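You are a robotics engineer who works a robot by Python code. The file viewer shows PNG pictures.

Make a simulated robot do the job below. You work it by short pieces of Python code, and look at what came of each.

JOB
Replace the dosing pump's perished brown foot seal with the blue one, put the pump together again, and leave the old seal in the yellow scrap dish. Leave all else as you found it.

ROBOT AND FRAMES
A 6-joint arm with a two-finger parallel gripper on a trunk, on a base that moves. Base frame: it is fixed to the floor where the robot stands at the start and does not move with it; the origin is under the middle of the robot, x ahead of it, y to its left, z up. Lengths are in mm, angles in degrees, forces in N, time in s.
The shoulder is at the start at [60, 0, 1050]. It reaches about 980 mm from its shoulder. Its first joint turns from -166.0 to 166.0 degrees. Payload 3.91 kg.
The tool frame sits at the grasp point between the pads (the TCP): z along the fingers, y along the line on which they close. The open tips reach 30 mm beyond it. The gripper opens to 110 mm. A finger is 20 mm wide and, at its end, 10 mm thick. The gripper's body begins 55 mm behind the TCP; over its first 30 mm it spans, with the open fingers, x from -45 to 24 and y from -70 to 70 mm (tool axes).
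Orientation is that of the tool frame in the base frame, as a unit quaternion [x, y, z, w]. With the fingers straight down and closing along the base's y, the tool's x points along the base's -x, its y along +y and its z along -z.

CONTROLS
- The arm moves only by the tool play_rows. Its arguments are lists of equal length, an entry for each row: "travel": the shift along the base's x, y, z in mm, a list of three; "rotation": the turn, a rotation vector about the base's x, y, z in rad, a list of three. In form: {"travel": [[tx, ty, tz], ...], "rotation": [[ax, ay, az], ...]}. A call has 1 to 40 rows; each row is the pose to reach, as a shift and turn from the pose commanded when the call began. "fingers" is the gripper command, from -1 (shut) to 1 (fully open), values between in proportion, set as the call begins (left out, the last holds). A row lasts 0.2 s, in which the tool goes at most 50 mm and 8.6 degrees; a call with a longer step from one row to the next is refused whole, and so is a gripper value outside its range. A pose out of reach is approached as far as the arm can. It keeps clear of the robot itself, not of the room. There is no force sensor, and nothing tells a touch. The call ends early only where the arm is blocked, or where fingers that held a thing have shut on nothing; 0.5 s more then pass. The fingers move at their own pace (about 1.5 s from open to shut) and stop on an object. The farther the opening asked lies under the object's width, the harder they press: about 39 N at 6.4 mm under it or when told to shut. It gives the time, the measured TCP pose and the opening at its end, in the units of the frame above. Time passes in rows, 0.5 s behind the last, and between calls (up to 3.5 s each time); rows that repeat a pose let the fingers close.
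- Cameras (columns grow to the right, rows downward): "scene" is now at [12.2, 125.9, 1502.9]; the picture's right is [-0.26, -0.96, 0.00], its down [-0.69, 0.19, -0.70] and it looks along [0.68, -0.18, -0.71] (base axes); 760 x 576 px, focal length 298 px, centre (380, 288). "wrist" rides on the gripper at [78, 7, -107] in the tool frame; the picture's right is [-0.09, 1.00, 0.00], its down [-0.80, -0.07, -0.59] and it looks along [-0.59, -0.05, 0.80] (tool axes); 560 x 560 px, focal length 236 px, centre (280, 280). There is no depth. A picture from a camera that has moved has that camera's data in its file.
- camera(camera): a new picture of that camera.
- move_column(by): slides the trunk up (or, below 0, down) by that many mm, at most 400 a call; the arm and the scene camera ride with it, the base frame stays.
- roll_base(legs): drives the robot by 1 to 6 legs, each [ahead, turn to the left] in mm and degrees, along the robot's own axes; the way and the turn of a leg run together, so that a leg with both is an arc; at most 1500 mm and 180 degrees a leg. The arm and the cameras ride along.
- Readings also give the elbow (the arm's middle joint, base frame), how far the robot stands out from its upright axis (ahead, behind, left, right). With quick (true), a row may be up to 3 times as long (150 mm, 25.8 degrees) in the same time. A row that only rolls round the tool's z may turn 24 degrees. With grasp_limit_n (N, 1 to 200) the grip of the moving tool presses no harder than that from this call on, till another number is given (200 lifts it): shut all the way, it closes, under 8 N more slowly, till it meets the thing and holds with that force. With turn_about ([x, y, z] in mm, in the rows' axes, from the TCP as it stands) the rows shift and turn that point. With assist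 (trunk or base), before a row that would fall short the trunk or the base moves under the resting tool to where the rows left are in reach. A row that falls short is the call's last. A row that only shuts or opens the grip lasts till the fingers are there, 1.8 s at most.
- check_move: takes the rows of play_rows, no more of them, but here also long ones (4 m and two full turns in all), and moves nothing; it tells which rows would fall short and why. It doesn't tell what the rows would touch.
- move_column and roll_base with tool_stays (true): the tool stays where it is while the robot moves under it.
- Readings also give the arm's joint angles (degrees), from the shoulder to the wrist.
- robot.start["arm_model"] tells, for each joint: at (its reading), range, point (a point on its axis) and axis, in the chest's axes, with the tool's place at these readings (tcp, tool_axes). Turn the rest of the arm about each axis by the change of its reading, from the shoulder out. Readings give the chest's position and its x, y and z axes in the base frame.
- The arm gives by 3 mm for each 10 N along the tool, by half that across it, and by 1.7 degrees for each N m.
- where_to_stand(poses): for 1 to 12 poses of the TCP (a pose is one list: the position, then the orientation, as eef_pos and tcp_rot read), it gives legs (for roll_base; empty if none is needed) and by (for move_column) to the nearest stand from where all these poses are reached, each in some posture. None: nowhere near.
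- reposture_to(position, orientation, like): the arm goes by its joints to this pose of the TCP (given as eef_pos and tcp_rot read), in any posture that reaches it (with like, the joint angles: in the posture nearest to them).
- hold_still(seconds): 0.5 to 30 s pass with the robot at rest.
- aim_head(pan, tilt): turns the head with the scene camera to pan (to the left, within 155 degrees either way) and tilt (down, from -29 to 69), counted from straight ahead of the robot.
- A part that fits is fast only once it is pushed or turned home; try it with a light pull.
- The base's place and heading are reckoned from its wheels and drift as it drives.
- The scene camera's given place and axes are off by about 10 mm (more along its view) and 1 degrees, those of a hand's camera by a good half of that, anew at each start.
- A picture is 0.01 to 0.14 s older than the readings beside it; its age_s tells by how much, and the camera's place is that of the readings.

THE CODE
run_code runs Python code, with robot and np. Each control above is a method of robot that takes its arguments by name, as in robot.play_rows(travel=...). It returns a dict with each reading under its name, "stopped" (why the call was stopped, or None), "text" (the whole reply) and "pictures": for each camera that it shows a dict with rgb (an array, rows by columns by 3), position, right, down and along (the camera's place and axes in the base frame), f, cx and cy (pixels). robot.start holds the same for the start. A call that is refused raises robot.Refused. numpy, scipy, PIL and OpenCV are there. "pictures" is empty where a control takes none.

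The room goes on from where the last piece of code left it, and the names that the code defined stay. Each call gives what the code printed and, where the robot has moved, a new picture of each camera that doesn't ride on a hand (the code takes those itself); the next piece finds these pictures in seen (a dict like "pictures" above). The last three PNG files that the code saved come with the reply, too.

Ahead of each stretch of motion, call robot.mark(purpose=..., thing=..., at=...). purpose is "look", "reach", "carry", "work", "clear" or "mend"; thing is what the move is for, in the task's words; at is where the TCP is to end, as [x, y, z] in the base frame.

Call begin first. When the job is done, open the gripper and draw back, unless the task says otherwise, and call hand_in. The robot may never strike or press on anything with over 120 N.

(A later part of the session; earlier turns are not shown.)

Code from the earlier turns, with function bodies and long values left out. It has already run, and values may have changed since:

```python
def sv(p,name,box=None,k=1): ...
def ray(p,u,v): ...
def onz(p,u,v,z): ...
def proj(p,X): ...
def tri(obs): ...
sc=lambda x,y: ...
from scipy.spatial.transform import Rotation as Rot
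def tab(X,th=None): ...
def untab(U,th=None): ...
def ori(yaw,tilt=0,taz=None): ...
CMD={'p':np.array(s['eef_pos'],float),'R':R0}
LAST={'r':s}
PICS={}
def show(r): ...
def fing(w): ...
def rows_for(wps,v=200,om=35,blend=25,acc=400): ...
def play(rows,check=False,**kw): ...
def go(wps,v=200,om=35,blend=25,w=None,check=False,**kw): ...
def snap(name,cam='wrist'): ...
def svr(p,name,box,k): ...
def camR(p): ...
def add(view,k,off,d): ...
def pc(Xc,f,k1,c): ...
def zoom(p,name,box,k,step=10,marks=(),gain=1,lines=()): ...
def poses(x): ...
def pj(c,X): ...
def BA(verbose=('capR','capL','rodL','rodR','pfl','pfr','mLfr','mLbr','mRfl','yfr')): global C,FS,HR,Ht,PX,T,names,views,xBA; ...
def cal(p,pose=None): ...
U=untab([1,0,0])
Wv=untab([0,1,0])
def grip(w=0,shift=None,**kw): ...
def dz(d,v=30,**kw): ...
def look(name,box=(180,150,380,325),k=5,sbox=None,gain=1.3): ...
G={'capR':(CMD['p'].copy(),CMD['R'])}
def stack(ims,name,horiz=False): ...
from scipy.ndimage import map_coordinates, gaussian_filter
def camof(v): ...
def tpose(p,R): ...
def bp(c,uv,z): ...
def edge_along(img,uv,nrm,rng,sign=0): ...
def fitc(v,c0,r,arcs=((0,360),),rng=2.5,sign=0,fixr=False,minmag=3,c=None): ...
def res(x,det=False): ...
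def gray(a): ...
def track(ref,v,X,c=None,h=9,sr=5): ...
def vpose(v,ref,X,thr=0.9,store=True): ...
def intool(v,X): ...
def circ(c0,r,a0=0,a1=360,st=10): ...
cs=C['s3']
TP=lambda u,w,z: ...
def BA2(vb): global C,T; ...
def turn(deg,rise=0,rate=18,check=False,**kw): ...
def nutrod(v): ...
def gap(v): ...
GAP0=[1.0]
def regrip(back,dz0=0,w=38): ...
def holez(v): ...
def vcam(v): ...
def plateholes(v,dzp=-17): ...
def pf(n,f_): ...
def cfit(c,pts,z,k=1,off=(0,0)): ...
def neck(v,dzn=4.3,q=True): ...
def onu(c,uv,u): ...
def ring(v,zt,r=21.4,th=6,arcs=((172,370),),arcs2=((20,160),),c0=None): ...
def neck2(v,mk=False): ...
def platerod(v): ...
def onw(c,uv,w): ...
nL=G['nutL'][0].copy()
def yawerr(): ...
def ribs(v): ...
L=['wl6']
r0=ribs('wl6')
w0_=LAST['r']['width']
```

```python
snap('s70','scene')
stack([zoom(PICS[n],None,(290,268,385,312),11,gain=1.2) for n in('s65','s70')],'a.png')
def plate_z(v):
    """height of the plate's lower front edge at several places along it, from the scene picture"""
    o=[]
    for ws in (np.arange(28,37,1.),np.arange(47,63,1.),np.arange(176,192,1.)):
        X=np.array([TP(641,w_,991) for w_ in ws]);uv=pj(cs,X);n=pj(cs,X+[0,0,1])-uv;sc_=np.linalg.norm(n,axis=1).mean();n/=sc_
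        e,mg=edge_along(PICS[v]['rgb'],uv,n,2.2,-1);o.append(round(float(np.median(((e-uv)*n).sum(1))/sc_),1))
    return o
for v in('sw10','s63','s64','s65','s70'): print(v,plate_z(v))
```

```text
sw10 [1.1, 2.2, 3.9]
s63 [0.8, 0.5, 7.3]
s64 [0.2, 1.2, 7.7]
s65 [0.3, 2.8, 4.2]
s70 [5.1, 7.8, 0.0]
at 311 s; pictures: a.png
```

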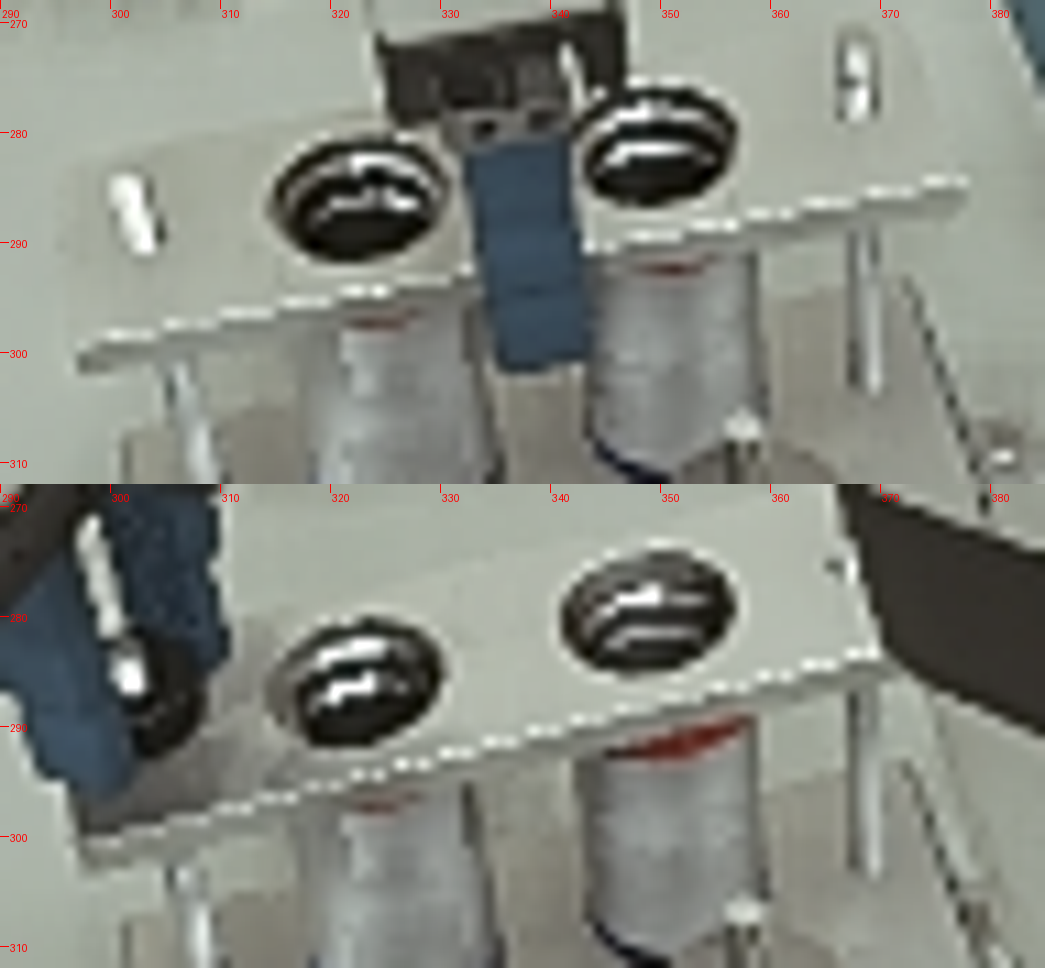

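```python
def lift(v):
    A=gray(PICS['s65']['rgb']).astype(float);B=gray(PICS[v]['rgb']).astype(float)
    out=[]
    for X in (np.array([TP(u_,w_,z) for u_,z in((644,1001),(642.5,1001),(641,1001),(641,999),(641,997),(641,995)) for w_ in np.arange(55,100,.7)]),np.concatenate([circ(TP(668.6,87,1001),r_,150,260,4) for r_ in(17,18,19,20,21)])):
        uv=pj(cs,X);a=map_coordinates(gaussian_filter(A,.6),[uv[:,1]-.5,uv[:,0]-.5],order=3);Bs=gaussian_filter(B,.6);ds=np.arange(-2,8,.1)
        cc=[np.corrcoef(a,map_coordinates(Bs,(pj(cs,X+[0,0,d])[:,::-1]-.5).T,order=3))[0,1] for d in ds];out.append((round(float(ds[np.argmax(cc)]),1),round(float(max(cc)),2)))
    print(v,'lift',out);return out[1][0]
for v in('s65','sw10','s70'): lift(v)
robot.mark(purpose='mend',thing='left black nut (back off till the plate is level)',at=nL.tolist())
turn(120,0.4,rate=15);snap('s71','scene');lift('s71');snap('w71');gap('w71')
```

```text
s65 lift [(0.0, 1.0), (0.0, 1.0)]
sw10 lift [(-0.1, 0.93), (0.2, 0.99)]
s70 lift [(6.4, 0.9), (5.6, 0.95)]
t 313.4 pos [696.5, -4.1, 1034.5] err [-1.1 -0.4  0.6] rerr [0.25, 0.06, 0.1] w 26.6 J [-19.8, 17.9, 0.0, 106.8, 0.4, 55.4, 26.5] stopped None
s71 lift [(3.7, 0.91), (3.3, 0.99)]
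w71 nut [0.96, 0.2] rod [1.03, 0.4] (3.5, 0.04, 36) rise est -0.69
at 313 s; pictures: scene
```

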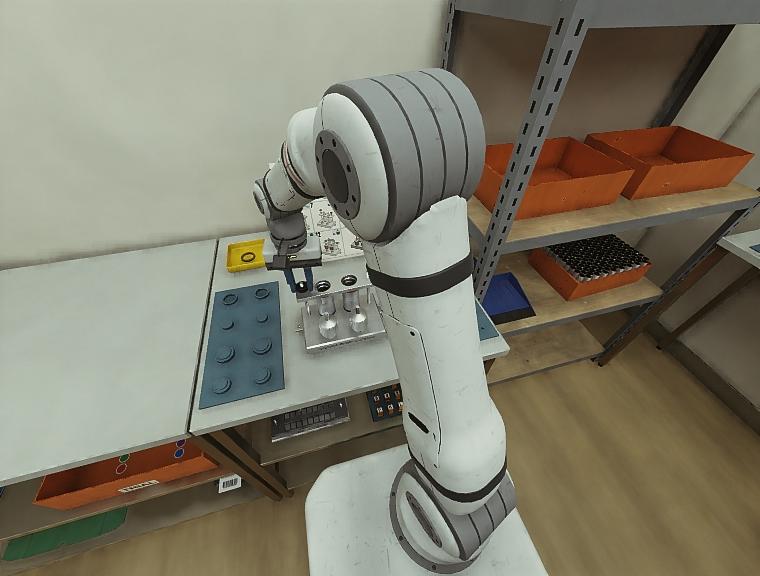

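```python
turn(135,0.45,rate=15);snap('s72','scene');l_=lift('s72');snap('w72');gap('w72')
```

```text
t 315.7 pos [697.4, -4.0, 1035.2] err [-0.2 -0.3  0.8] rerr [-0.25, 0.04, 0.03] w 26.6 J [-19.9, 18.0, 0.0, 106.5, -0.3, 55.7, -108.0] stopped None
s72 lift [(0.0, 0.95), (0.5, 0.98)]
w72 nut [1.14, 0.01] rod [0.92, 0.29] (3.29, 0.02, 36) rise est 0.16
at 316 s; pictures: scene
```

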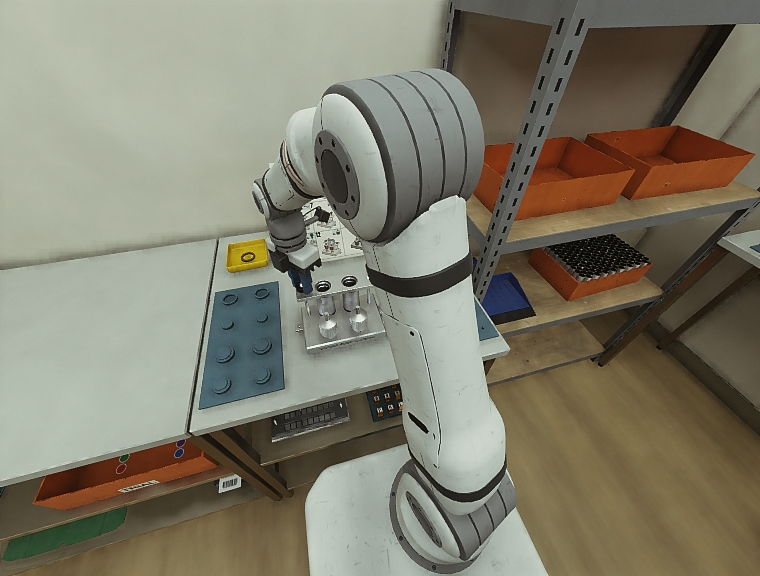

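```python
robot.mark(purpose='clear',thing='left black nut',at=(nL+[0,0,45]).tolist())
grip(44)
G['nutLleft']=(CMD['p'].copy(),CMD['R'])
g,Rg=G['nutRpark']
robot.mark(purpose='reach',thing='right black nut',at=g.tolist())
go([(CMD['p']+[0,0,42],None,90),(TP(545,-65,1060),ori(78),180),(g+[0,0,70],Rg,150),(g+[0,0,20],None,110),(g,None,50)],blend=30,om=40)
snap('s73','scene');lift('s73')
snap('w73');n,c=nutrod('w73');o=tab(n[0]);print(o,n[1:]);sh=CMD['R'].apply([-o[0]+0.2,o[1],0]);assert np.linalg.norm(sh)<3
play([(CMD['p']+sh*0.7,CMD['R'])]*3,fingers=-1);assert 23<LAST['r']['width']<29
nR=G['nutR'][0].copy()
robot.mark(purpose='carry',thing='right black nut (on to its tie rod)',at=(nR+[0,0,5]).tolist())
go([(g+[0,0,60],None,110),(TP(560,-62,1085),ori(110),160),(nR+[0,0,82],ori(150),140),(nR+[0,0,68],None,60)],blend=30,om=40)
snap('w74');n,c=nutrod('w74');print('nut in hand',tab(n[0]),n[1:])
zoom(PICS['w74'],'a.png',(230,175,330,280),8,gain=1.3,marks=[(pj(vcam('w74'),circ([nR[0],nR[1],1020.8],3.1,st=30)),'red')])
```

```text
t 316.2 pos [696.6, -3.9, 1035.4] err [-1.  -0.2  1. ] rerr [-0.22, 0.29, 0.19] w 43.7 J [-20.0, 17.9, 0.0, 106.6, -0.3, 55.6, -108.1] stopped None
t 320.5 pos [480.1, -238.2, 920.7] err [-1.1  2.2  1.4] rerr [0.09, 0.07, 0.28] w 43.7 J [21.2, 13.2, 0.0, 137.6, 0.0, 29.2, -111.8] stopped None
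s73 lift [(0.1, 0.95), (0.5, 0.98)]
[ -1.6  -0.1 -18.5] (14.0, 0.05, 16)
t 321.2 pos [480.9, -241.2, 919.1] err [-0.   0.5 -0.2] rerr [0.09, 0.07, 0.28] w 26.8 J [21.4, 13.4, 0.0, 137.5, 0.0, 29.2, -112.0] stopped None
t 324.9 pos [651.5, -153.1, 1104.3] err [-0.8 -0.6  2.3] rerr [0.02, -0.36, -0.13] w 26.8 J [-1.1, 9.9, 0.0, 106.1, 0.0, 63.6, -165.9] stopped None
nut in hand [ -0.1   0.2 -18.5] (14.0, 0.05, 24)
at 325 s; pictures: scene, a.png
```

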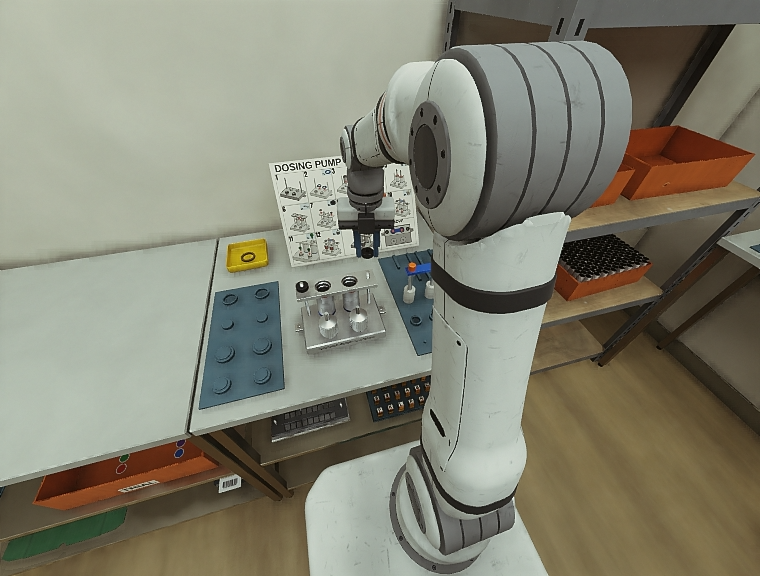

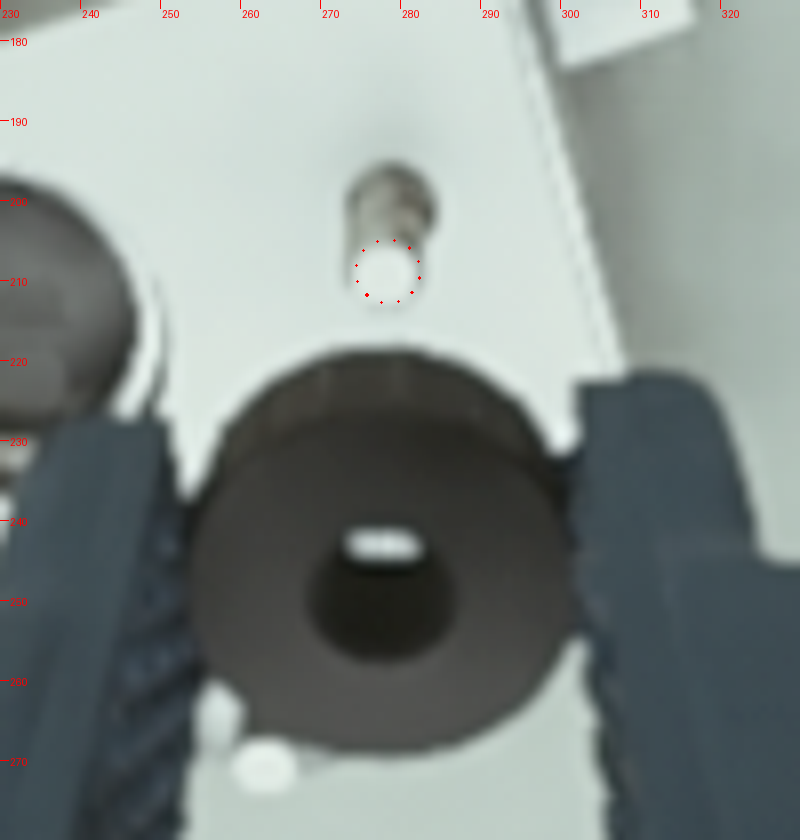

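```python
go([([nR[0],nR[1],1061],None,60),([nR[0],nR[1],1046],None,18)])
assert LAST['r']['eef_pos'][2]<1049.5
robot.mark(purpose='work',thing='right black nut (screw down)',at=nR.tolist())
go([([nR[0],nR[1],1037.3],None,18)])
snap('w75');GAP0[0]=3.3;rise=gap('w75');assert 3.5<rise<6.5
turn(-330,-1.15,rate=20)
snap('wr1');GAP0[0]=2.5;r1=gap('wr1');assert r1<rise-0.4;rise=r1
for k in (2,3,4):
    regrip(330,1034+rise-CMD['p'][2])
    turn(-330,-1.5,rate=23.6)
    v='wr%d'%k;snap(v);GAP0[0]=max(0,0.6*(rise-1.1));rise=gap(v)
    if rise<1.0 or LAST['r']['stopped']: break
stack([zoom(PICS[n],None,(245,210,310,280),4,gain=1.8) for n in('w75','wr1','wr2',v,'w15')],'a.png',True)
```

```text
t 327.0 pos [652.0, -153.5, 1047.7] err [-0.3 -1.   1.7] rerr [0.02, -0.36, -0.13] w 25.9 J [-1.1, 13.3, 0.0, 111.2, 0.0, 55.2, -165.8] stopped None
t 328.0 pos [651.8, -154.1, 1042.0] err [-0.5 -1.6  4.7] rerr [-0.12, -0.44, -0.02] w 25.6 J [-1.2, 13.8, 0.0, 111.6, 0.0, 54.2, -165.7] stopped None
w75 nut [-0.34, 0.29] rod [-3.12, 0.67] (3.21, 0.02, 36) rise est 4.54
t 332.0 pos [653.0, -152.1, 1040.2] err [0.7 0.4 4.1] rerr [-0.11, -0.0, -0.0] w 25.4 J [-1.2, 14.1, 0.0, 111.4, -0.1, 54.5, 164.2] stopped None
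wr1 nut [-0.39, 0.24] rod [-2.57, 0.6] (3.28, 0.01, 36) rise est 3.44
t 332.8 pos [652.6, -152.1, 1036.8] err [ 0.3  0.4 -0.6] rerr [-0.11, -0.0, -0.0] w 37.6 J [-1.2, 14.2, 0.0, 111.6, -0.1, 54.2, 164.3] stopped None
t 336.3 pos [653.0, -152.3, 1039.6] err [0.7 0.2 2.2] rerr [-0.19, 0.17, 0.34] w 37.6 J [-1.3, 14.0, 0.0, 111.6, -0.2, 54.5, -165.8] stopped None
t 336.8 pos [653.0, -152.8, 1039.4] err [ 0.7 -0.3  2. ] rerr [-0.19, 0.17, 0.34] w 26.0 J [-1.2, 14.0, 0.0, 111.6, -0.2, 54.4, -165.9] stopped None
t 340.2 pos [651.6, -152.4, 1038.2] err [-0.7  0.1  2.3] rerr [-0.23, -0.0, -0.0] w 26.2 J [-1.3, 14.1, 0.0, 111.8, -0.4, 54.1, 164.6] stopped None
wr2 nut [-0.43, 0.2] rod [-1.98, 0.49] (3.25, 0.02, 36) rise est 2.42
t 341.0 pos [651.7, -152.4, 1037.9] err [-0.6  0.1  1.5] rerr [-0.23, -0.0, -0.11] w 38.1 J [-1.3, 14.1, 0.0, 111.8, -0.4, 54.1, 164.6] stopped None
t 344.4 pos [651.9, -152.8, 1037.1] err [-0.4 -0.3  0.7] rerr [-0.19, 0.17, 0.34] w 38.1 J [-1.4, 14.1, 0.0, 111.8, -0.4, 54.1, -165.7] stopped None
t 345.2 pos [651.8, -153.0, 1037.0] err [-0.5 -0.5  0.6] rerr [-0.22, 0.06, 0.34] w 26.7 J [-1.3, 14.1, 0.0, 111.8, -0.4, 54.1, -165.7] stopped None
t 348.7 pos [650.9, -152.5, 1035.4] err [-1.4  0.   0.5] rerr [-0.34, -0.0, -0.23] w 26.7 J [-1.3, 14.2, 0.0, 112.0, -0.4, 53.8, 164.7] stopped None
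wr3 nut [-0.14, 0.16] rod [-1.29, 0.36] (3.37, 0.03, 36) rise est 1.56
t 349.6 pos [651.3, -152.3, 1035.9] err [-1.   0.2  0.3] rerr [-0.23, -0.11, 0.23] w 38.0 J [-1.3, 14.2, 0.0, 111.9, -0.3, 53.9, 164.3] stopped None
t 353.2 pos [651.9, -151.7, 1037.0] err [-0.4  0.8  1.4] rerr [-0.55, 0.15, -0.02] w 38.0 J [-1.3, 14.1, 0.0, 111.8, -0.4, 54.0, -165.4] stopped None
t 353.9 pos [652.1, -151.8, 1036.7] err [-0.2  0.7  1.1] rerr [-0.55, 0.15, 0.09] w 25.3 J [-1.3, 14.1, 0.0, 111.8, -0.4, 54.0, -165.5] stopped None
t 357.3 pos [651.6, -153.2, 1035.3] err [-0.7 -0.7  1.2] rerr [-0.23, -0.0, -0.0] w 25.0 J [-1.2, 14.2, 0.0, 111.9, -0.2, 53.8, 164.4] stopped None
wr4 nut [-0.42, 0.2] rod [-0.69, 0.28] (3.36, 0.02, 36) rise est 0.13
at 357 s; pictures: scene, a.png
```

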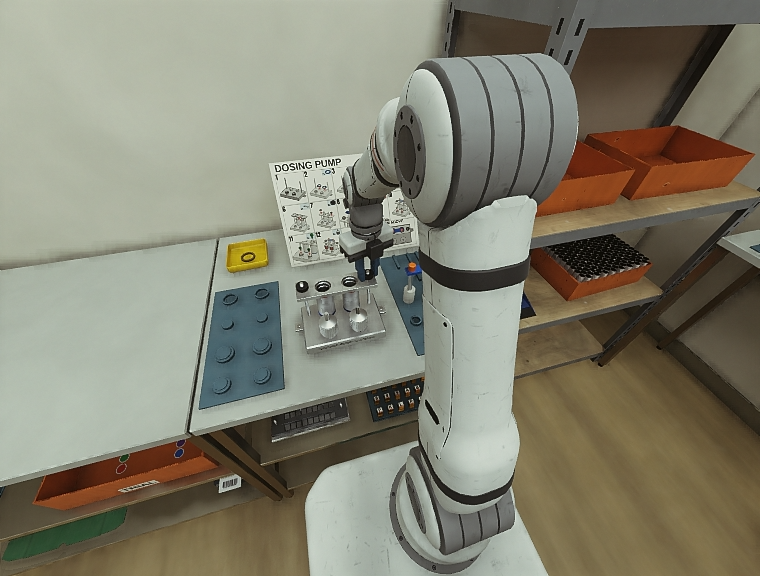

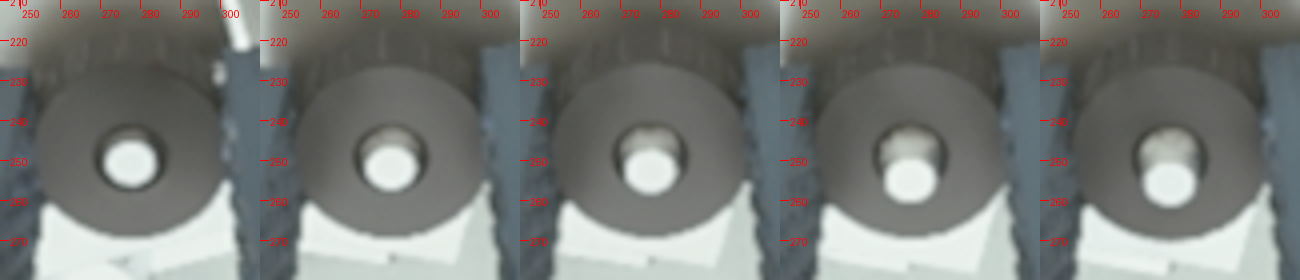

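```python
regrip(250,1034.0-CMD['p'][2])
L=['wr5'];snap('wr5');r0=ribs('wr5');w0_=LAST['r']['width'];print(r0);GAP0[0]=0
for k,a in enumerate((80,32,32,32,32,32)):
    turn(-a,-a/330*1.2,rate=14 if a>50 else 8);v='wr5_%d'%k;snap(v);gap(v);L.append(v);r1=ribs(v);print(r1)
    if yawerr()>0.8 or LAST['r']['stopped'] or abs((r1[0]-r0[0]+11.25)%22.5-11.25)>5 or abs(LAST['r']['width']-w0_)>0.6: break
stack([zoom(PICS[n],None,(250,210,305,275),4,gain=2.2) for n in L],'a.png',True)
```

```text
t 358.1 pos [651.7, -153.2, 1035.0] err [-0.6 -0.7  1. ] rerr [-0.23, -0.0, -0.0] w 38.3 J [-1.2, 14.3, 0.0, 111.9, -0.2, 53.8, 164.4] stopped None
t 361.0 pos [652.6, -152.6, 1035.9] err [ 0.3 -0.1  1.9] rerr [0.08, 0.48, 0.21] w 38.3 J [-1.2, 14.5, 0.0, 111.7, -0.1, 54.2, -85.9] stopped None
t 361.7 pos [651.7, -152.8, 1034.8] err [-0.6 -0.3  0.8] rerr [-0.19, -0.13, 0.21] w 26.4 J [-1.3, 14.2, 0.0, 111.9, -0.3, 53.7, -85.8] stopped None
(-3.1, 1.29)
t 363.5 pos [652.0, -153.1, 1034.5] err [-0.3 -0.6  0.8] rerr [-0.23, 0.02, 0.6] w 27.0 J [-1.2, 14.4, 0.0, 111.8, -0.2, 53.9, -6.1] stopped None
wr5_0 nut [-0.34, 0.21] rod [-0.82, 0.22] (3.66, 0.03, 36) rise est -0.03
(-1.3, 1.33)
at 363 s; pictures: scene, a.png
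```

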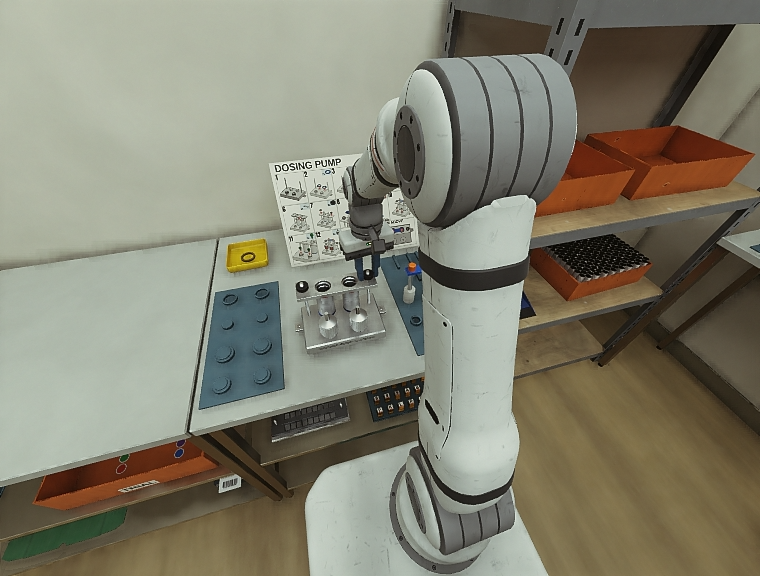

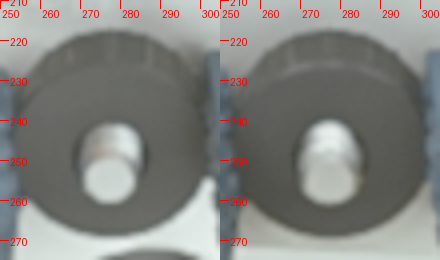

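```python
L=[L[-1]];r0=r1
for k in range(6):
    turn(-10,0,rate=5);v='wr6_%d'%k;snap(v);L.append(v);r1=ribs(v);print(r1)
    if yawerr()>1.2 or LAST['r']['stopped'] or abs((r1[0]-r0[0]+11.25)%22.5-11.25)>5: break
stack([zoom(PICS[n],None,(250,210,305,275),4,gain=2.2) for n in L],'a.png',True)
```

```text
t 364.3 pos [651.9, -153.2, 1034.5] err [-0.4 -0.7  0.8] rerr [-0.23, 0.04, 0.55] w 26.9 J [-1.2, 14.2, 0.0, 111.9, -0.2, 53.7, 3.9] stopped None
(-2.2, 1.7)
t 365.2 pos [651.9, -153.2, 1034.4] err [-0.4 -0.7  0.7] rerr [-0.14, -0.08, 0.57] w 26.9 J [-1.2, 14.2, 0.0, 111.9, -0.2, 53.7, 13.8] stopped None
(-2.1, 1.95)
t 366.1 pos [651.8, -153.3, 1034.4] err [-0.5 -0.8  0.7] rerr [-0.19, -0.18, 0.74] w 26.9 J [-1.2, 14.3, 0.0, 111.9, -0.1, 53.7, 23.5] stopped None
(-0.8, 1.53)
t 367.0 pos [651.8, -153.3, 1034.4] err [-0.5 -0.8  0.7] rerr [-0.06, 0.15, 0.61] w 26.8 J [-1.2, 14.3, 0.0, 111.8, -0.1, 53.9, 33.6] stopped None
(-1.6, 1.74)
t 367.9 pos [651.6, -153.3, 1034.3] err [-0.7 -0.8  0.6] rerr [0.04, -0.16, 0.67] w 26.8 J [-1.1, 14.2, 0.0, 112.0, 0.0, 53.7, 43.5] stopped None
(0.8, 1.25)
t 368.8 pos [651.4, -152.7, 1034.3] err [-0.9 -0.2  0.6] rerr [-0.13, -0.19, 0.2] w 26.2 J [-1.1, 14.2, 0.0, 112.0, 0.1, 53.5, 53.8] stopped None
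(-11.0, 0.6)
at 369 s; pictures: scene, a.png
```

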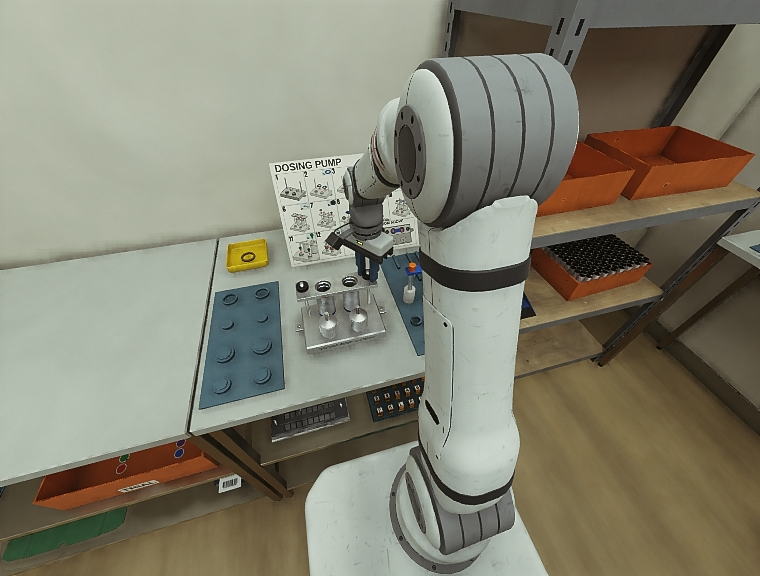

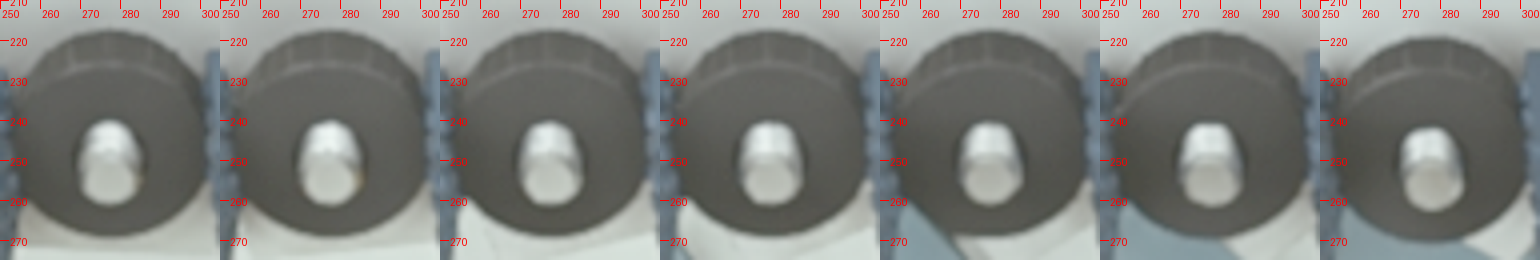

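```python
L=[L[-1]]
for k in range(2):
    turn(-15,0,rate=6);v='wr7_%d'%k;snap(v);L.append(v);print(ribs(v));gap(v)
stack([zoom(PICS[n],None,(250,210,305,275),5,gain=2.2) for n in L],'a.png',True)
snap('s76','scene');lift('s76')
```

```text
t 369.9 pos [651.9, -151.5, 1034.9] err [-0.4  1.   1.2] rerr [-0.07, -0.25, 0.51] w 24.8 J [-1.1, 14.2, 0.0, 112.1, 0.2, 53.5, 68.6] stopped None
(-0.1, 1.13)
wr7_0 nut [1.07, -0.1] rod [0.07, 0.61] (3.89, 0.06, 36) rise est 0.45
t 371.0 pos [652.1, -151.5, 1034.9] err [-0.2  1.   1.2] rerr [-0.03, -0.32, 0.92] w 24.9 J [-1.2, 14.2, 0.0, 112.0, 0.1, 53.5, 83.3] stopped None
(-0.3, 0.99)
wr7_1 nut [1.01, 0.28] rod [0.29, 0.66] (3.66, 0.04, 36) rise est 0.36
s76 lift [(-1.1, 0.84), (0.4, 0.93)]
at 371 s; pictures: scene, a.png
```

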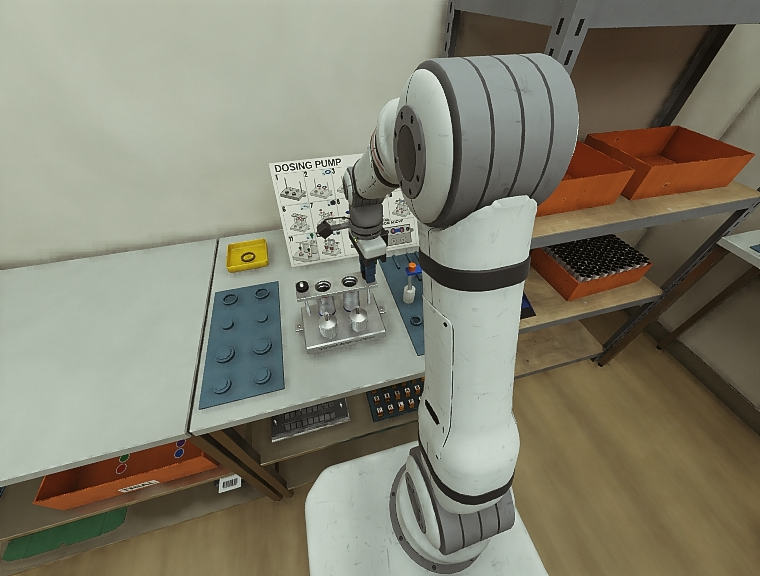

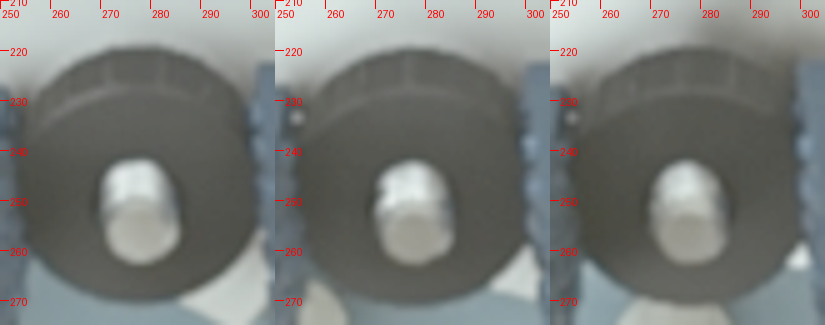

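```python
L=[L[-1]];r0=ribs(L[0])
for k in range(5):
    turn(-10,0,rate=5);v='wr8_%d'%k;snap(v);L.append(v);r1=ribs(v);print(r1)
    if yawerr()>1.6 or LAST['r']['stopped'] or abs((r1[0]-r0[0]+11.25)%22.5-11.25)>5: break
gap(v)
stack([zoom(PICS[n],None,(250,210,305,275),4,gain=2.2) for n in L],'a.png',True)
```

```text
t 372.0 pos [652.2, -151.5, 1034.8] err [-0.1  1.   1.1] rerr [-0.06, -0.32, 1.04] w 24.9 J [-1.3, 14.2, 0.0, 112.1, 0.0, 53.4, 93.2] stopped None
(-0.0, 0.98)
t 372.8 pos [652.3, -151.4, 1034.8] err [0.  1.1 1.1] rerr [-0.24, -0.27, 1.44] w 25.1 J [-1.3, 14.2, 0.0, 112.1, -0.2, 53.4, 103.1] stopped None
(2.0, 1.02)
t 373.6 pos [652.2, -152.5, 1035.8] err [-0.1  0.   2.1] rerr [-0.21, -0.1, 1.44] w 25.1 J [-1.4, 14.3, 0.0, 112.0, -0.3, 53.6, 113.3] stopped None
(2.0, 0.5)
t 374.5 pos [652.2, -152.7, 1035.8] err [-0.1 -0.2  2.1] rerr [-0.1, -0.4, 1.69] w 25.3 J [-1.2, 14.2, 0.0, 112.1, 0.0, 53.3, 122.6] stopped None
(1.7, 1.11)
wr8_3 nut [1.1, 0.43] rod [0.85, 0.28] (3.35, 0.03, 36) rise est 0.09
at 374 s; pictures: scene, a.png
```

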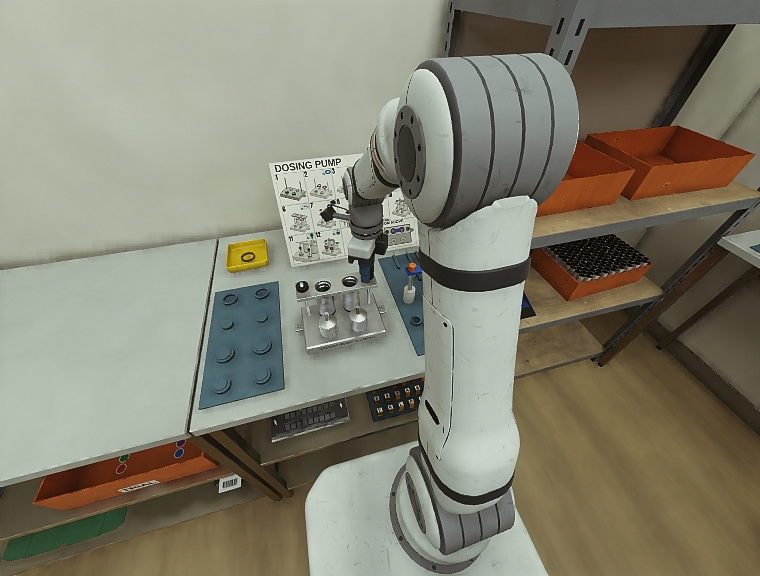

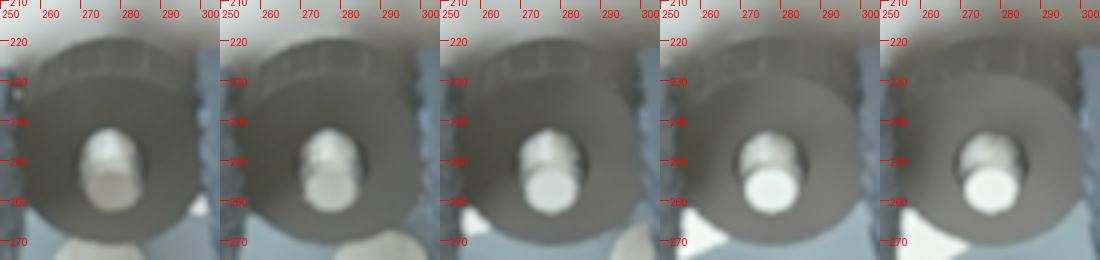

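```python
robot.mark(purpose='clear',thing='right black nut',at=(nR+[0,0,40]).tolist())
play([(CMD['p'],Rot.from_euler('z',1.3,degrees=True)*CMD['R'])]*2,fingers=fing(44))
if LAST['r']['width']<38: grip(44)
robot.mark(purpose='reach',thing='left black nut',at=nL.tolist())
tg=np.array([nL[0]+0.2,nL[1],1033.7])
go([(CMD['p']+[0,0,36],None,80),(tg+[0,0,36],ori(-50),120),(tg,None,60)],blend=30,om=40)
robot.mark(purpose='work',thing='left black nut (tighten)',at=nL.tolist())
grip(0)
L=['wl7'];snap('wl7');r0=ribs('wl7');print(r0);gap('wl7')
for k in range(10):
    turn(-10,0,rate=5);v='wl7_%d'%k;snap(v);L.append(v);r1=ribs(v);print(r1)
    if yawerr()>1.3 or LAST['r']['stopped'] or abs((r1[0]-r0[0]+11.25)%22.5-11.25)>6: break
gap(v)
stack([zoom(PICS[n],None,(250,210,305,275),4,gain=2.2) for n in ([L[0]]+L[-4:] if len(L)>5 else L)],'a.png',True)
```

```text
t 375.0 pos [652.8, -153.4, 1036.8] err [ 0.5 -0.9  3.1] rerr [0.21, 0.08, 0.28] w 44.0 J [-1.1, 14.3, 0.0, 111.9, 0.2, 54.0, 122.4] stopped None
t 379.0 pos [697.0, -4.2, 1034.3] err [-0.4 -0.6  0.6] rerr [0.16, -0.2, 0.1] w 44.0 J [-19.8, 17.8, 0.0, 106.9, 0.2, 55.1, 52.7] stopped None
t 380.4 pos [697.2, -4.2, 1034.1] err [-0.2 -0.6  0.4] rerr [0.1, -0.05, 0.2] w 24.9 J [-19.8, 17.9, 0.0, 106.8, 0.1, 55.2, 52.6] stopped None
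(-3.3, 1.94)
wl7 nut [0.22, 0.18] rod [0.0, 0.25] (3.31, 0.03, 36) rise est 0.11
t 381.5 pos [697.5, -4.7, 1034.3] err [ 0.1 -1.1  0.6] rerr [0.1, -0.06, 0.92] w 26.1 J [-19.8, 17.9, 0.0, 106.7, 0.0, 55.3, 61.8] stopped None
(6.3, 2.03)
wl7_0 nut [-0.55, 0.19] rod [-1.12, 0.49] (3.8, 0.04, 36) rise est -0.11
at 381 s; pictures: scene, a.png
```

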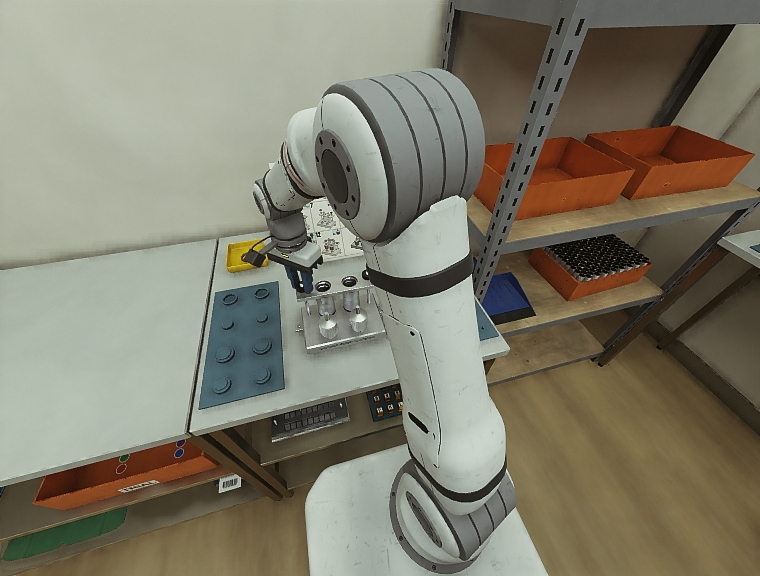

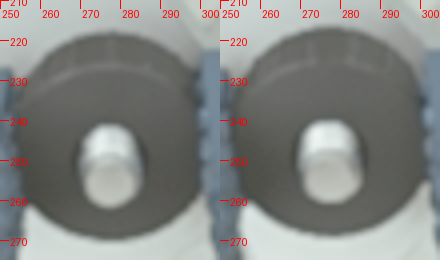

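```python
L=[L[-1]]
for k in range(4):
    turn(-11,0,rate=5.5);v='wl8_%d'%k;snap(v);L.append(v);print(ribs(v))
    if yawerr()>1.4 or LAST['r']['stopped']: break
gap(v)
stack([zoom(PICS[n],None,(250,210,305,275),4,gain=2.2) for n in L],'a.png',True)
snap('s77','scene');lift('s77')
```

```text
t 382.3 pos [697.2, -4.3, 1034.6] err [-0.2 -0.7  0.9] rerr [0.07, 0.09, 0.95] w 26.6 J [-19.9, 17.9, 0.0, 106.7, -0.1, 55.4, 73.0] stopped None
(-2.9, 1.88)
t 383.3 pos [697.1, -4.3, 1034.7] err [-0.3 -0.7  1. ] rerr [-0.09, 0.08, 0.6] w 26.5 J [-19.9, 17.9, 0.0, 106.7, -0.1, 55.5, 84.4] stopped None
(10.7, 1.48)
t 384.3 pos [697.4, -4.6, 1036.2] err [-0.  -1.   2.5] rerr [-0.08, 0.08, 0.89] w 25.3 J [-19.8, 17.9, 0.0, 106.6, 0.0, 55.6, 95.0] stopped None
(-0.1, 2.05)
t 385.5 pos [697.3, -4.7, 1036.2] err [-0.1 -1.1  2.5] rerr [0.11, 0.23, 0.93] w 25.9 J [-19.8, 17.9, 0.0, 106.6, 0.0, 55.5, 105.9] stopped None
(10.6, 1.94)
wl8_3 nut [-0.91, 0.27] rod [-2.36, 0.07] (4.68, 0.05, 28) rise est -0.11
s77 lift [(-0.5, 0.89), (0.3, 0.95)]
at 386 s; pictures: scene, a.png
```

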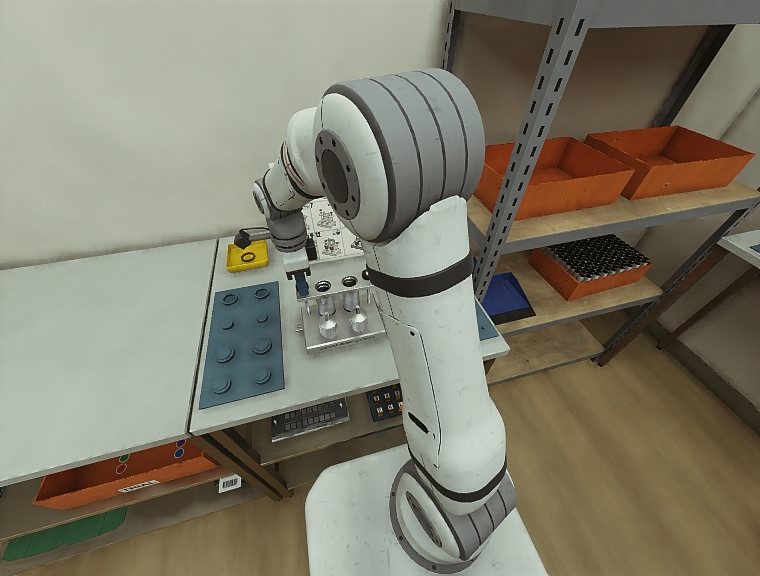

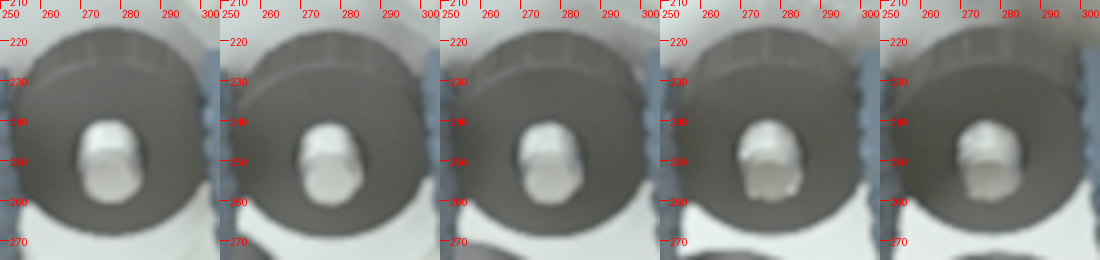

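```python
robot.mark(purpose='clear',thing='left black nut',at=(nL+[0,0,45]).tolist())
play([(CMD['p'],Rot.from_euler('z',0.7,degrees=True)*CMD['R'])]*2,fingers=fing(46))
if LAST['r']['width']<40: grip(46)
g,Rg=G['yokepark']
robot.mark(purpose='reach',thing='blue yoke with both pistons',at=g.tolist())
go([(CMD['p']+[0,0,48],None,90),(g+[0,0,78],Rg,170),(g+[0,0,35],None,110),(g,None,60)],blend=30)
snap('w78')
def unit(v):
    t=PICS[v]['cmd'][0];c=vcam(v)
    a=fitc(v,t+32.2*Wv+[0,0,5.5],9.1,((190,350),),c=c,rng=3)
    h=fitc(v,t+32.2*Wv+[0,0,-79],15,((30,150),),c=c,rng=2,sign=-1,fixr=True)
    print(v,'cap',tab(a[0]-t).round(2).tolist(),a[1:],'head top',tab(h[0]-t).round(2).tolist(),h[1:])
for v in('w8','w10','w12','w13','w78'): unit(v) if v!='w8' else None
stack([zoom(PICS[n],None,(215,115,325,325),4,gain=1.3) for n in('w10','w13','w78')],'a.png',True)
```

```text
t 386.2 pos [698.3, -4.0, 1033.6] err [ 0.9 -0.4 -0.1] rerr [0.11, 0.23, 0.23] w 46.0 J [-19.8, 18.0, 0.0, 106.7, 0.1, 55.4, 105.8] stopped None
t 390.1 pos [610.9, -292.7, 1007.0] err [-0.3  0.3  0.8] rerr [0.09, 0.07, -0.13] w 46.0 J [16.7, 19.1, 0.0, 109.9, 0.1, 51.1, 73.1] stopped None
w10 cap [-0.73, 31.28, 5.5] (9.23, 0.05, 40) head top [-1.18, 32.38, -79.0] (15.0, 0.04, 24)
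w12 cap [-0.83, 31.31, 5.5] (9.39, 0.04, 40) head top [-1.34, 32.6, -79.0] (15.0, 0.08, 26)
w13 cap [-1.38, 30.85, 5.5] (9.53, 0.05, 40) head top [-1.6, 32.51, -79.0] (15.0, 0.09, 26)
w78 cap [0.03, 31.06, 5.5] (9.52, 0.03, 40) head top [0.04, 32.54, -79.0] (15.0, 0.1, 27)
at 390 s; pictures: scene, a.png
```

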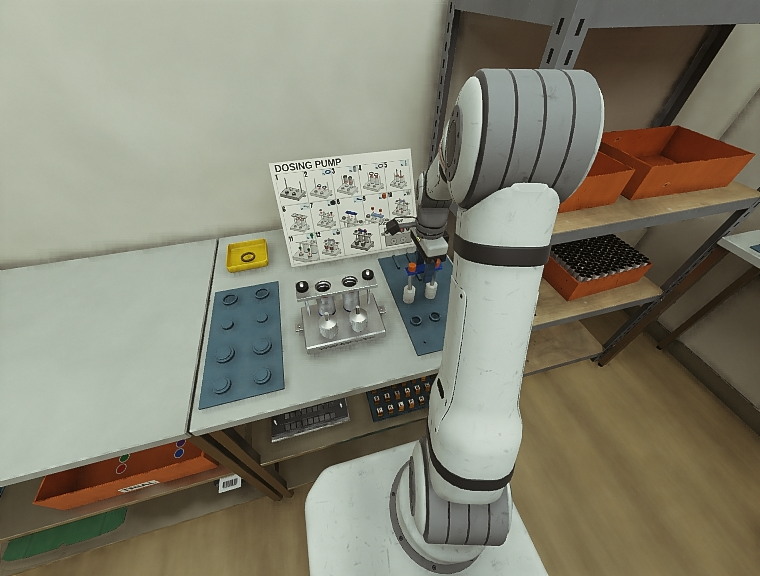

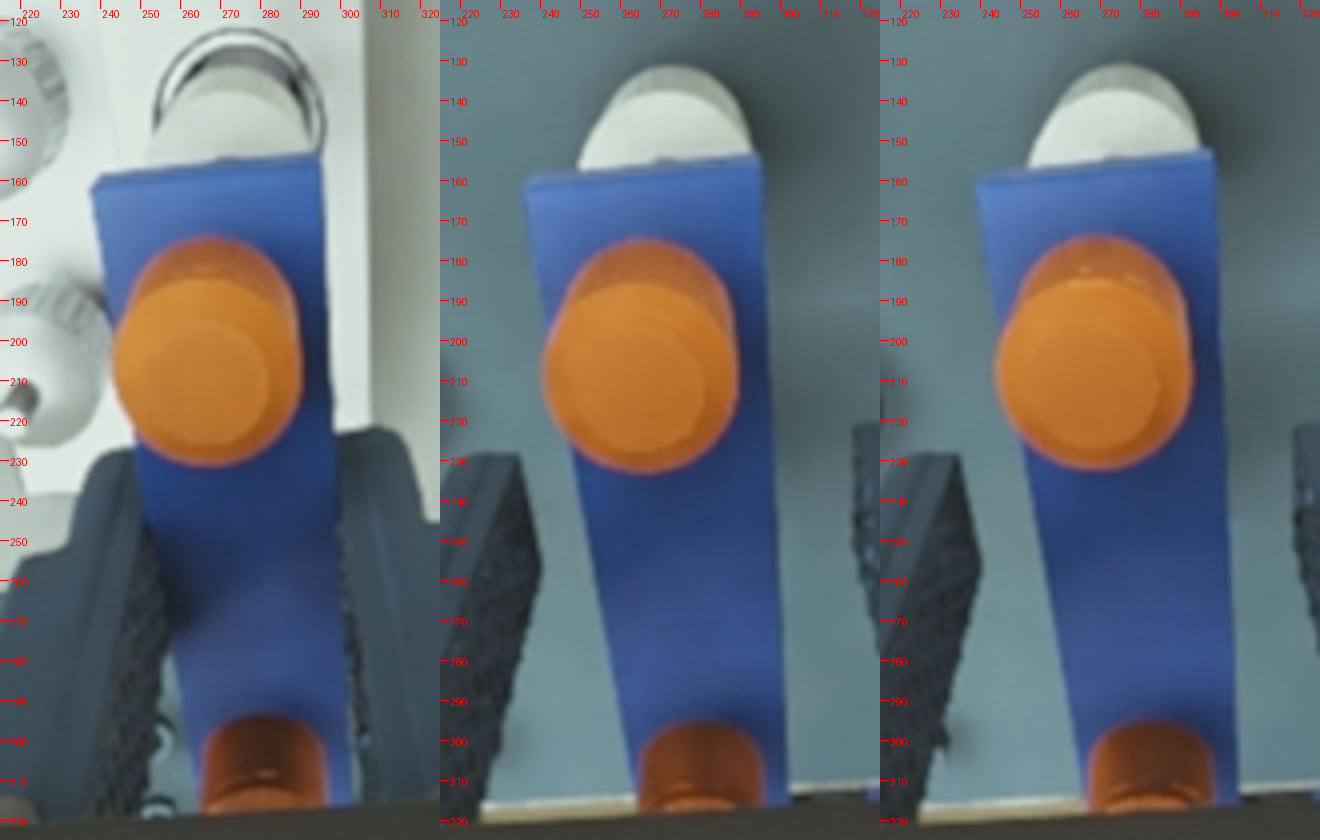

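```python
play([(CMD['p']+0.5*U,CMD['R'])]*4,fingers=-1)
if LAST['r']['width']>25: grip(0)
assert 21<LAST['r']['width']<25
y0,Ry=G['yoke']
robot.mark(purpose='carry',thing='yoke with both pistons (back into the barrels)',at=y0.tolist())
go([(CMD['p']+[0,0,15],None,40),(TP(669.6,-105,1115),None,120),(TP(669.6,-65,1168),None,130),(y0+[0,0,122],Ry,130),(y0+[0,0,97],None,50)],blend=30)
snap('w79');snap('s79','scene');unit('w79');unit('w10')
def bore(v):
    t=PICS[v]['cmd'][0];c=vcam(v)
    a=fitc(v,[*(t+32.2*Wv)[:2],996.3],15.5,((25,150),),c=c,rng=2,sign=1,fixr=True)
    r_=fitc(v,TP(669.6,197.8,1022),3.1,((0,360),),c=c,rng=2.5,sign=-1)
    print(v,'bore',tab(a[0]-t).round(2).tolist(),a[1:],'rod',tab(r_[0]-t).round(2).tolist(),r_[1:])
for v in('w9','w10','w79'): bore(v)
stack([zoom(PICS[n],None,(235,110,315,175),8,gain=1.0) for n in('w10','w79')],'a.png',True)
stack([zoom(PICS[n],None,(305,252,365,298),11,gain=1.0) for n in('sw10','s79')],'b.png',True)
```

```text
t 391.5 pos [611.3, -292.9, 1006.8] err [-0.4  0.2  0.6] rerr [0.09, 0.07, -0.13] w 22.8 J [16.7, 19.1, 0.0, 109.9, 0.1, 51.1, 73.1] stopped None
t 395.8 pos [674.8, -78.1, 1144.1] err [-0.8  0.4  1.1] rerr [0.09, 0.07, -0.13] w 22.8 J [-10.8, 9.6, 0.0, 99.9, 0.1, 70.5, 100.6] stopped None
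w79 cap [-0.73, 31.34, 5.5] (9.44, 0.05, 40) head top [-0.41, 32.57, -79.0] (15.0, 0.03, 24)
w10 cap [-0.73, 31.28, 5.5] (9.23, 0.05, 40) head top [-1.18, 32.38, -79.0] (15.0, 0.04, 24)
w9 bore [1.33, 32.51, -104.7] (15.5, 0.25, 15) rod [-1.0, 79.9, -79.0] (3.41, 0.12, 90)
w10 bore [-0.59, 34.05, -146.7] (15.5, 0.08, 32) rod [-0.39, 79.28, -121.0] (3.81, 0.16, 90)
w79 bore [0.11, 32.5, -146.7] (15.5, 0.12, 32) rod [-0.23, 77.57, -121.0] (3.58, 0.15, 90)
at 396 s; pictures: scene, a.png, b.png
```

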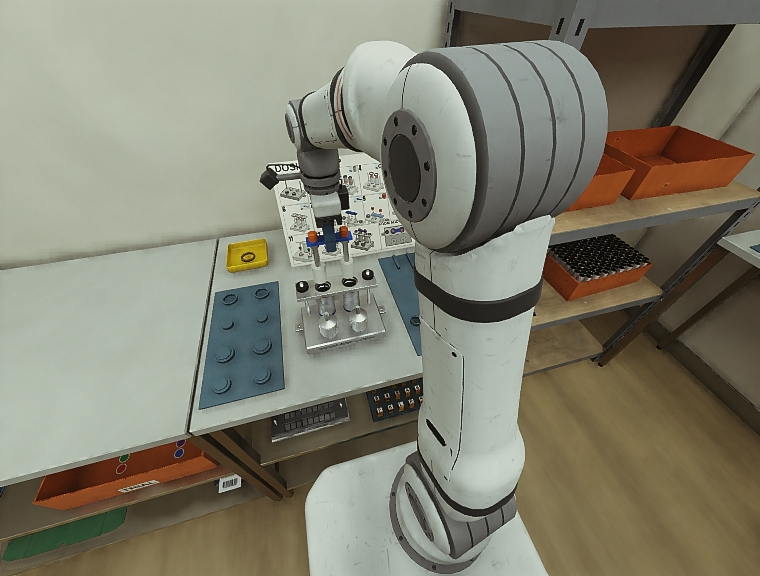

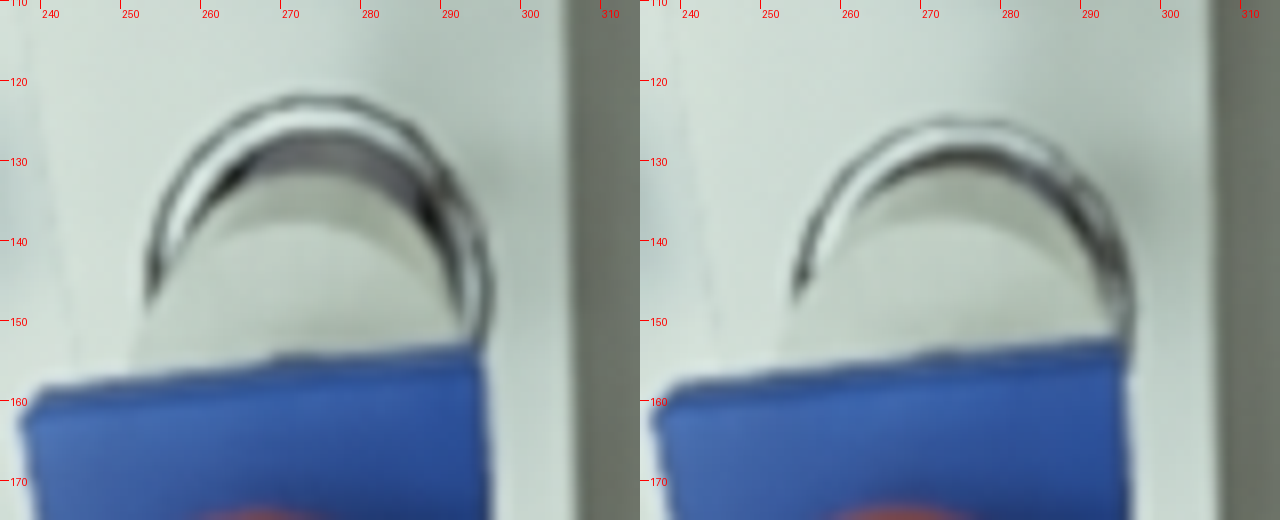

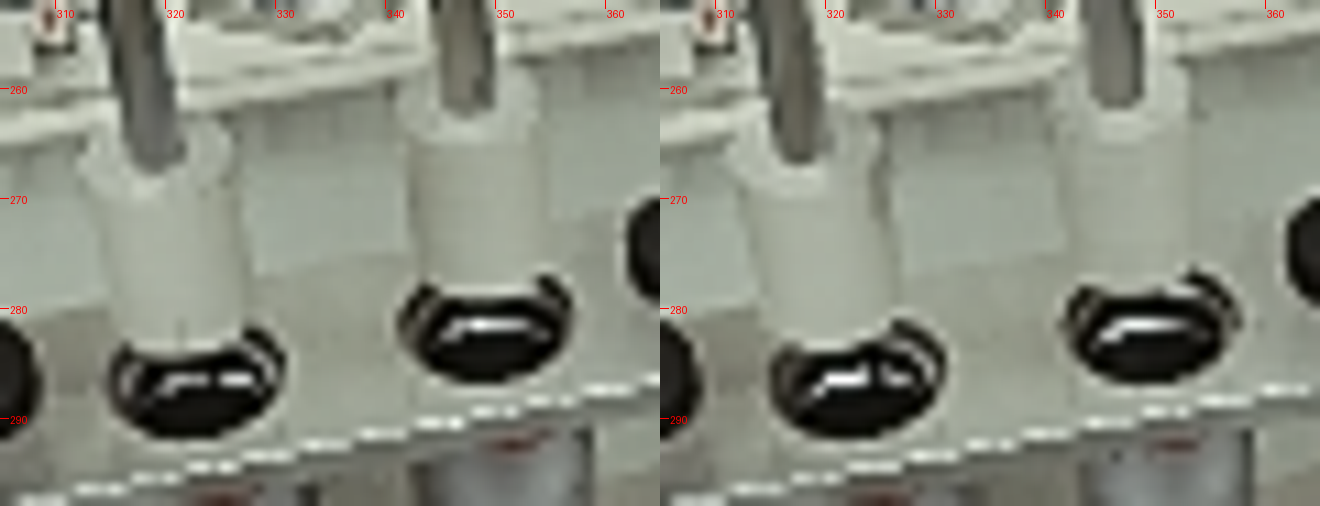

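```python
def foot(v):
    t=PICS[v]['cmd'][0];c=vcam(v)
    h=fitc(v,t+32.4*Wv+[0,0,-118.5],15,((45,135),),c=c,rng=1.5,sign=-1,fixr=True)
    o=fitc(v,[*(t+32*Wv)[:2],1000],19.3,((0,180),),c=c,rng=2,sign=1,fixr=True)
    print(v,'foot',tab(h[0]-t).round(2).tolist(),h[1:],'plate hole',tab(o[0]-t).round(2).tolist(),o[1:])
for v in('w10','w79'): foot(v)
p1=CMD['p']-0.9*Wv+0.3*U
go([([p1[0],p1[1],1123],None)],v=25)
snap('w80');snap('s80','scene');unit('w80');bore('w80')
try: foot('w80')
except Exception as e: print(e)
stack([zoom(PICS[n],None,(235,110,315,175),8,gain=1.0) for n in('w79','w80')],'a.png',True)
stack([zoom(PICS[n],None,(305,255,365,301),11,gain=1.0) for n in('sw9','s80')],'b.png',True)
```

```text
w10 foot [-1.19, 32.76, -118.5] (15.0, 0.11, 23) plate hole [-0.91, 33.52, -143.0] (19.3, 0.08, 45)
w79 foot [0.04, 32.94, -118.5] (15.0, 0.09, 22) plate hole [-0.44, 31.59, -143.0] (19.3, 0.09, 45)
t 397.3 pos [675.5, -80.0, 1124.6] err [-0.1 -0.6  1.6] rerr [0.09, 0.07, -0.13] w 22.8 J [-10.7, 10.5, 0.0, 102.0, 0.1, 67.6, 100.4] stopped None
w80 cap [-0.7, 31.34, 5.5] (9.43, 0.05, 39) head top [-0.54, 32.68, -79.0] (15.0, 0.05, 26)
w80 bore [-0.55, 33.66, -126.7] (15.5, 0.1, 32) rod [-1.32, 78.94, -101.0] (3.37, 0.07, 87)
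w80 foot [-0.35, 33.04, -118.5] (15.0, 0.04, 23) plate hole [-1.14, 32.8, -123.0] (19.3, 0.08, 45)
at 397 s; pictures: scene, a.png, b.png
```

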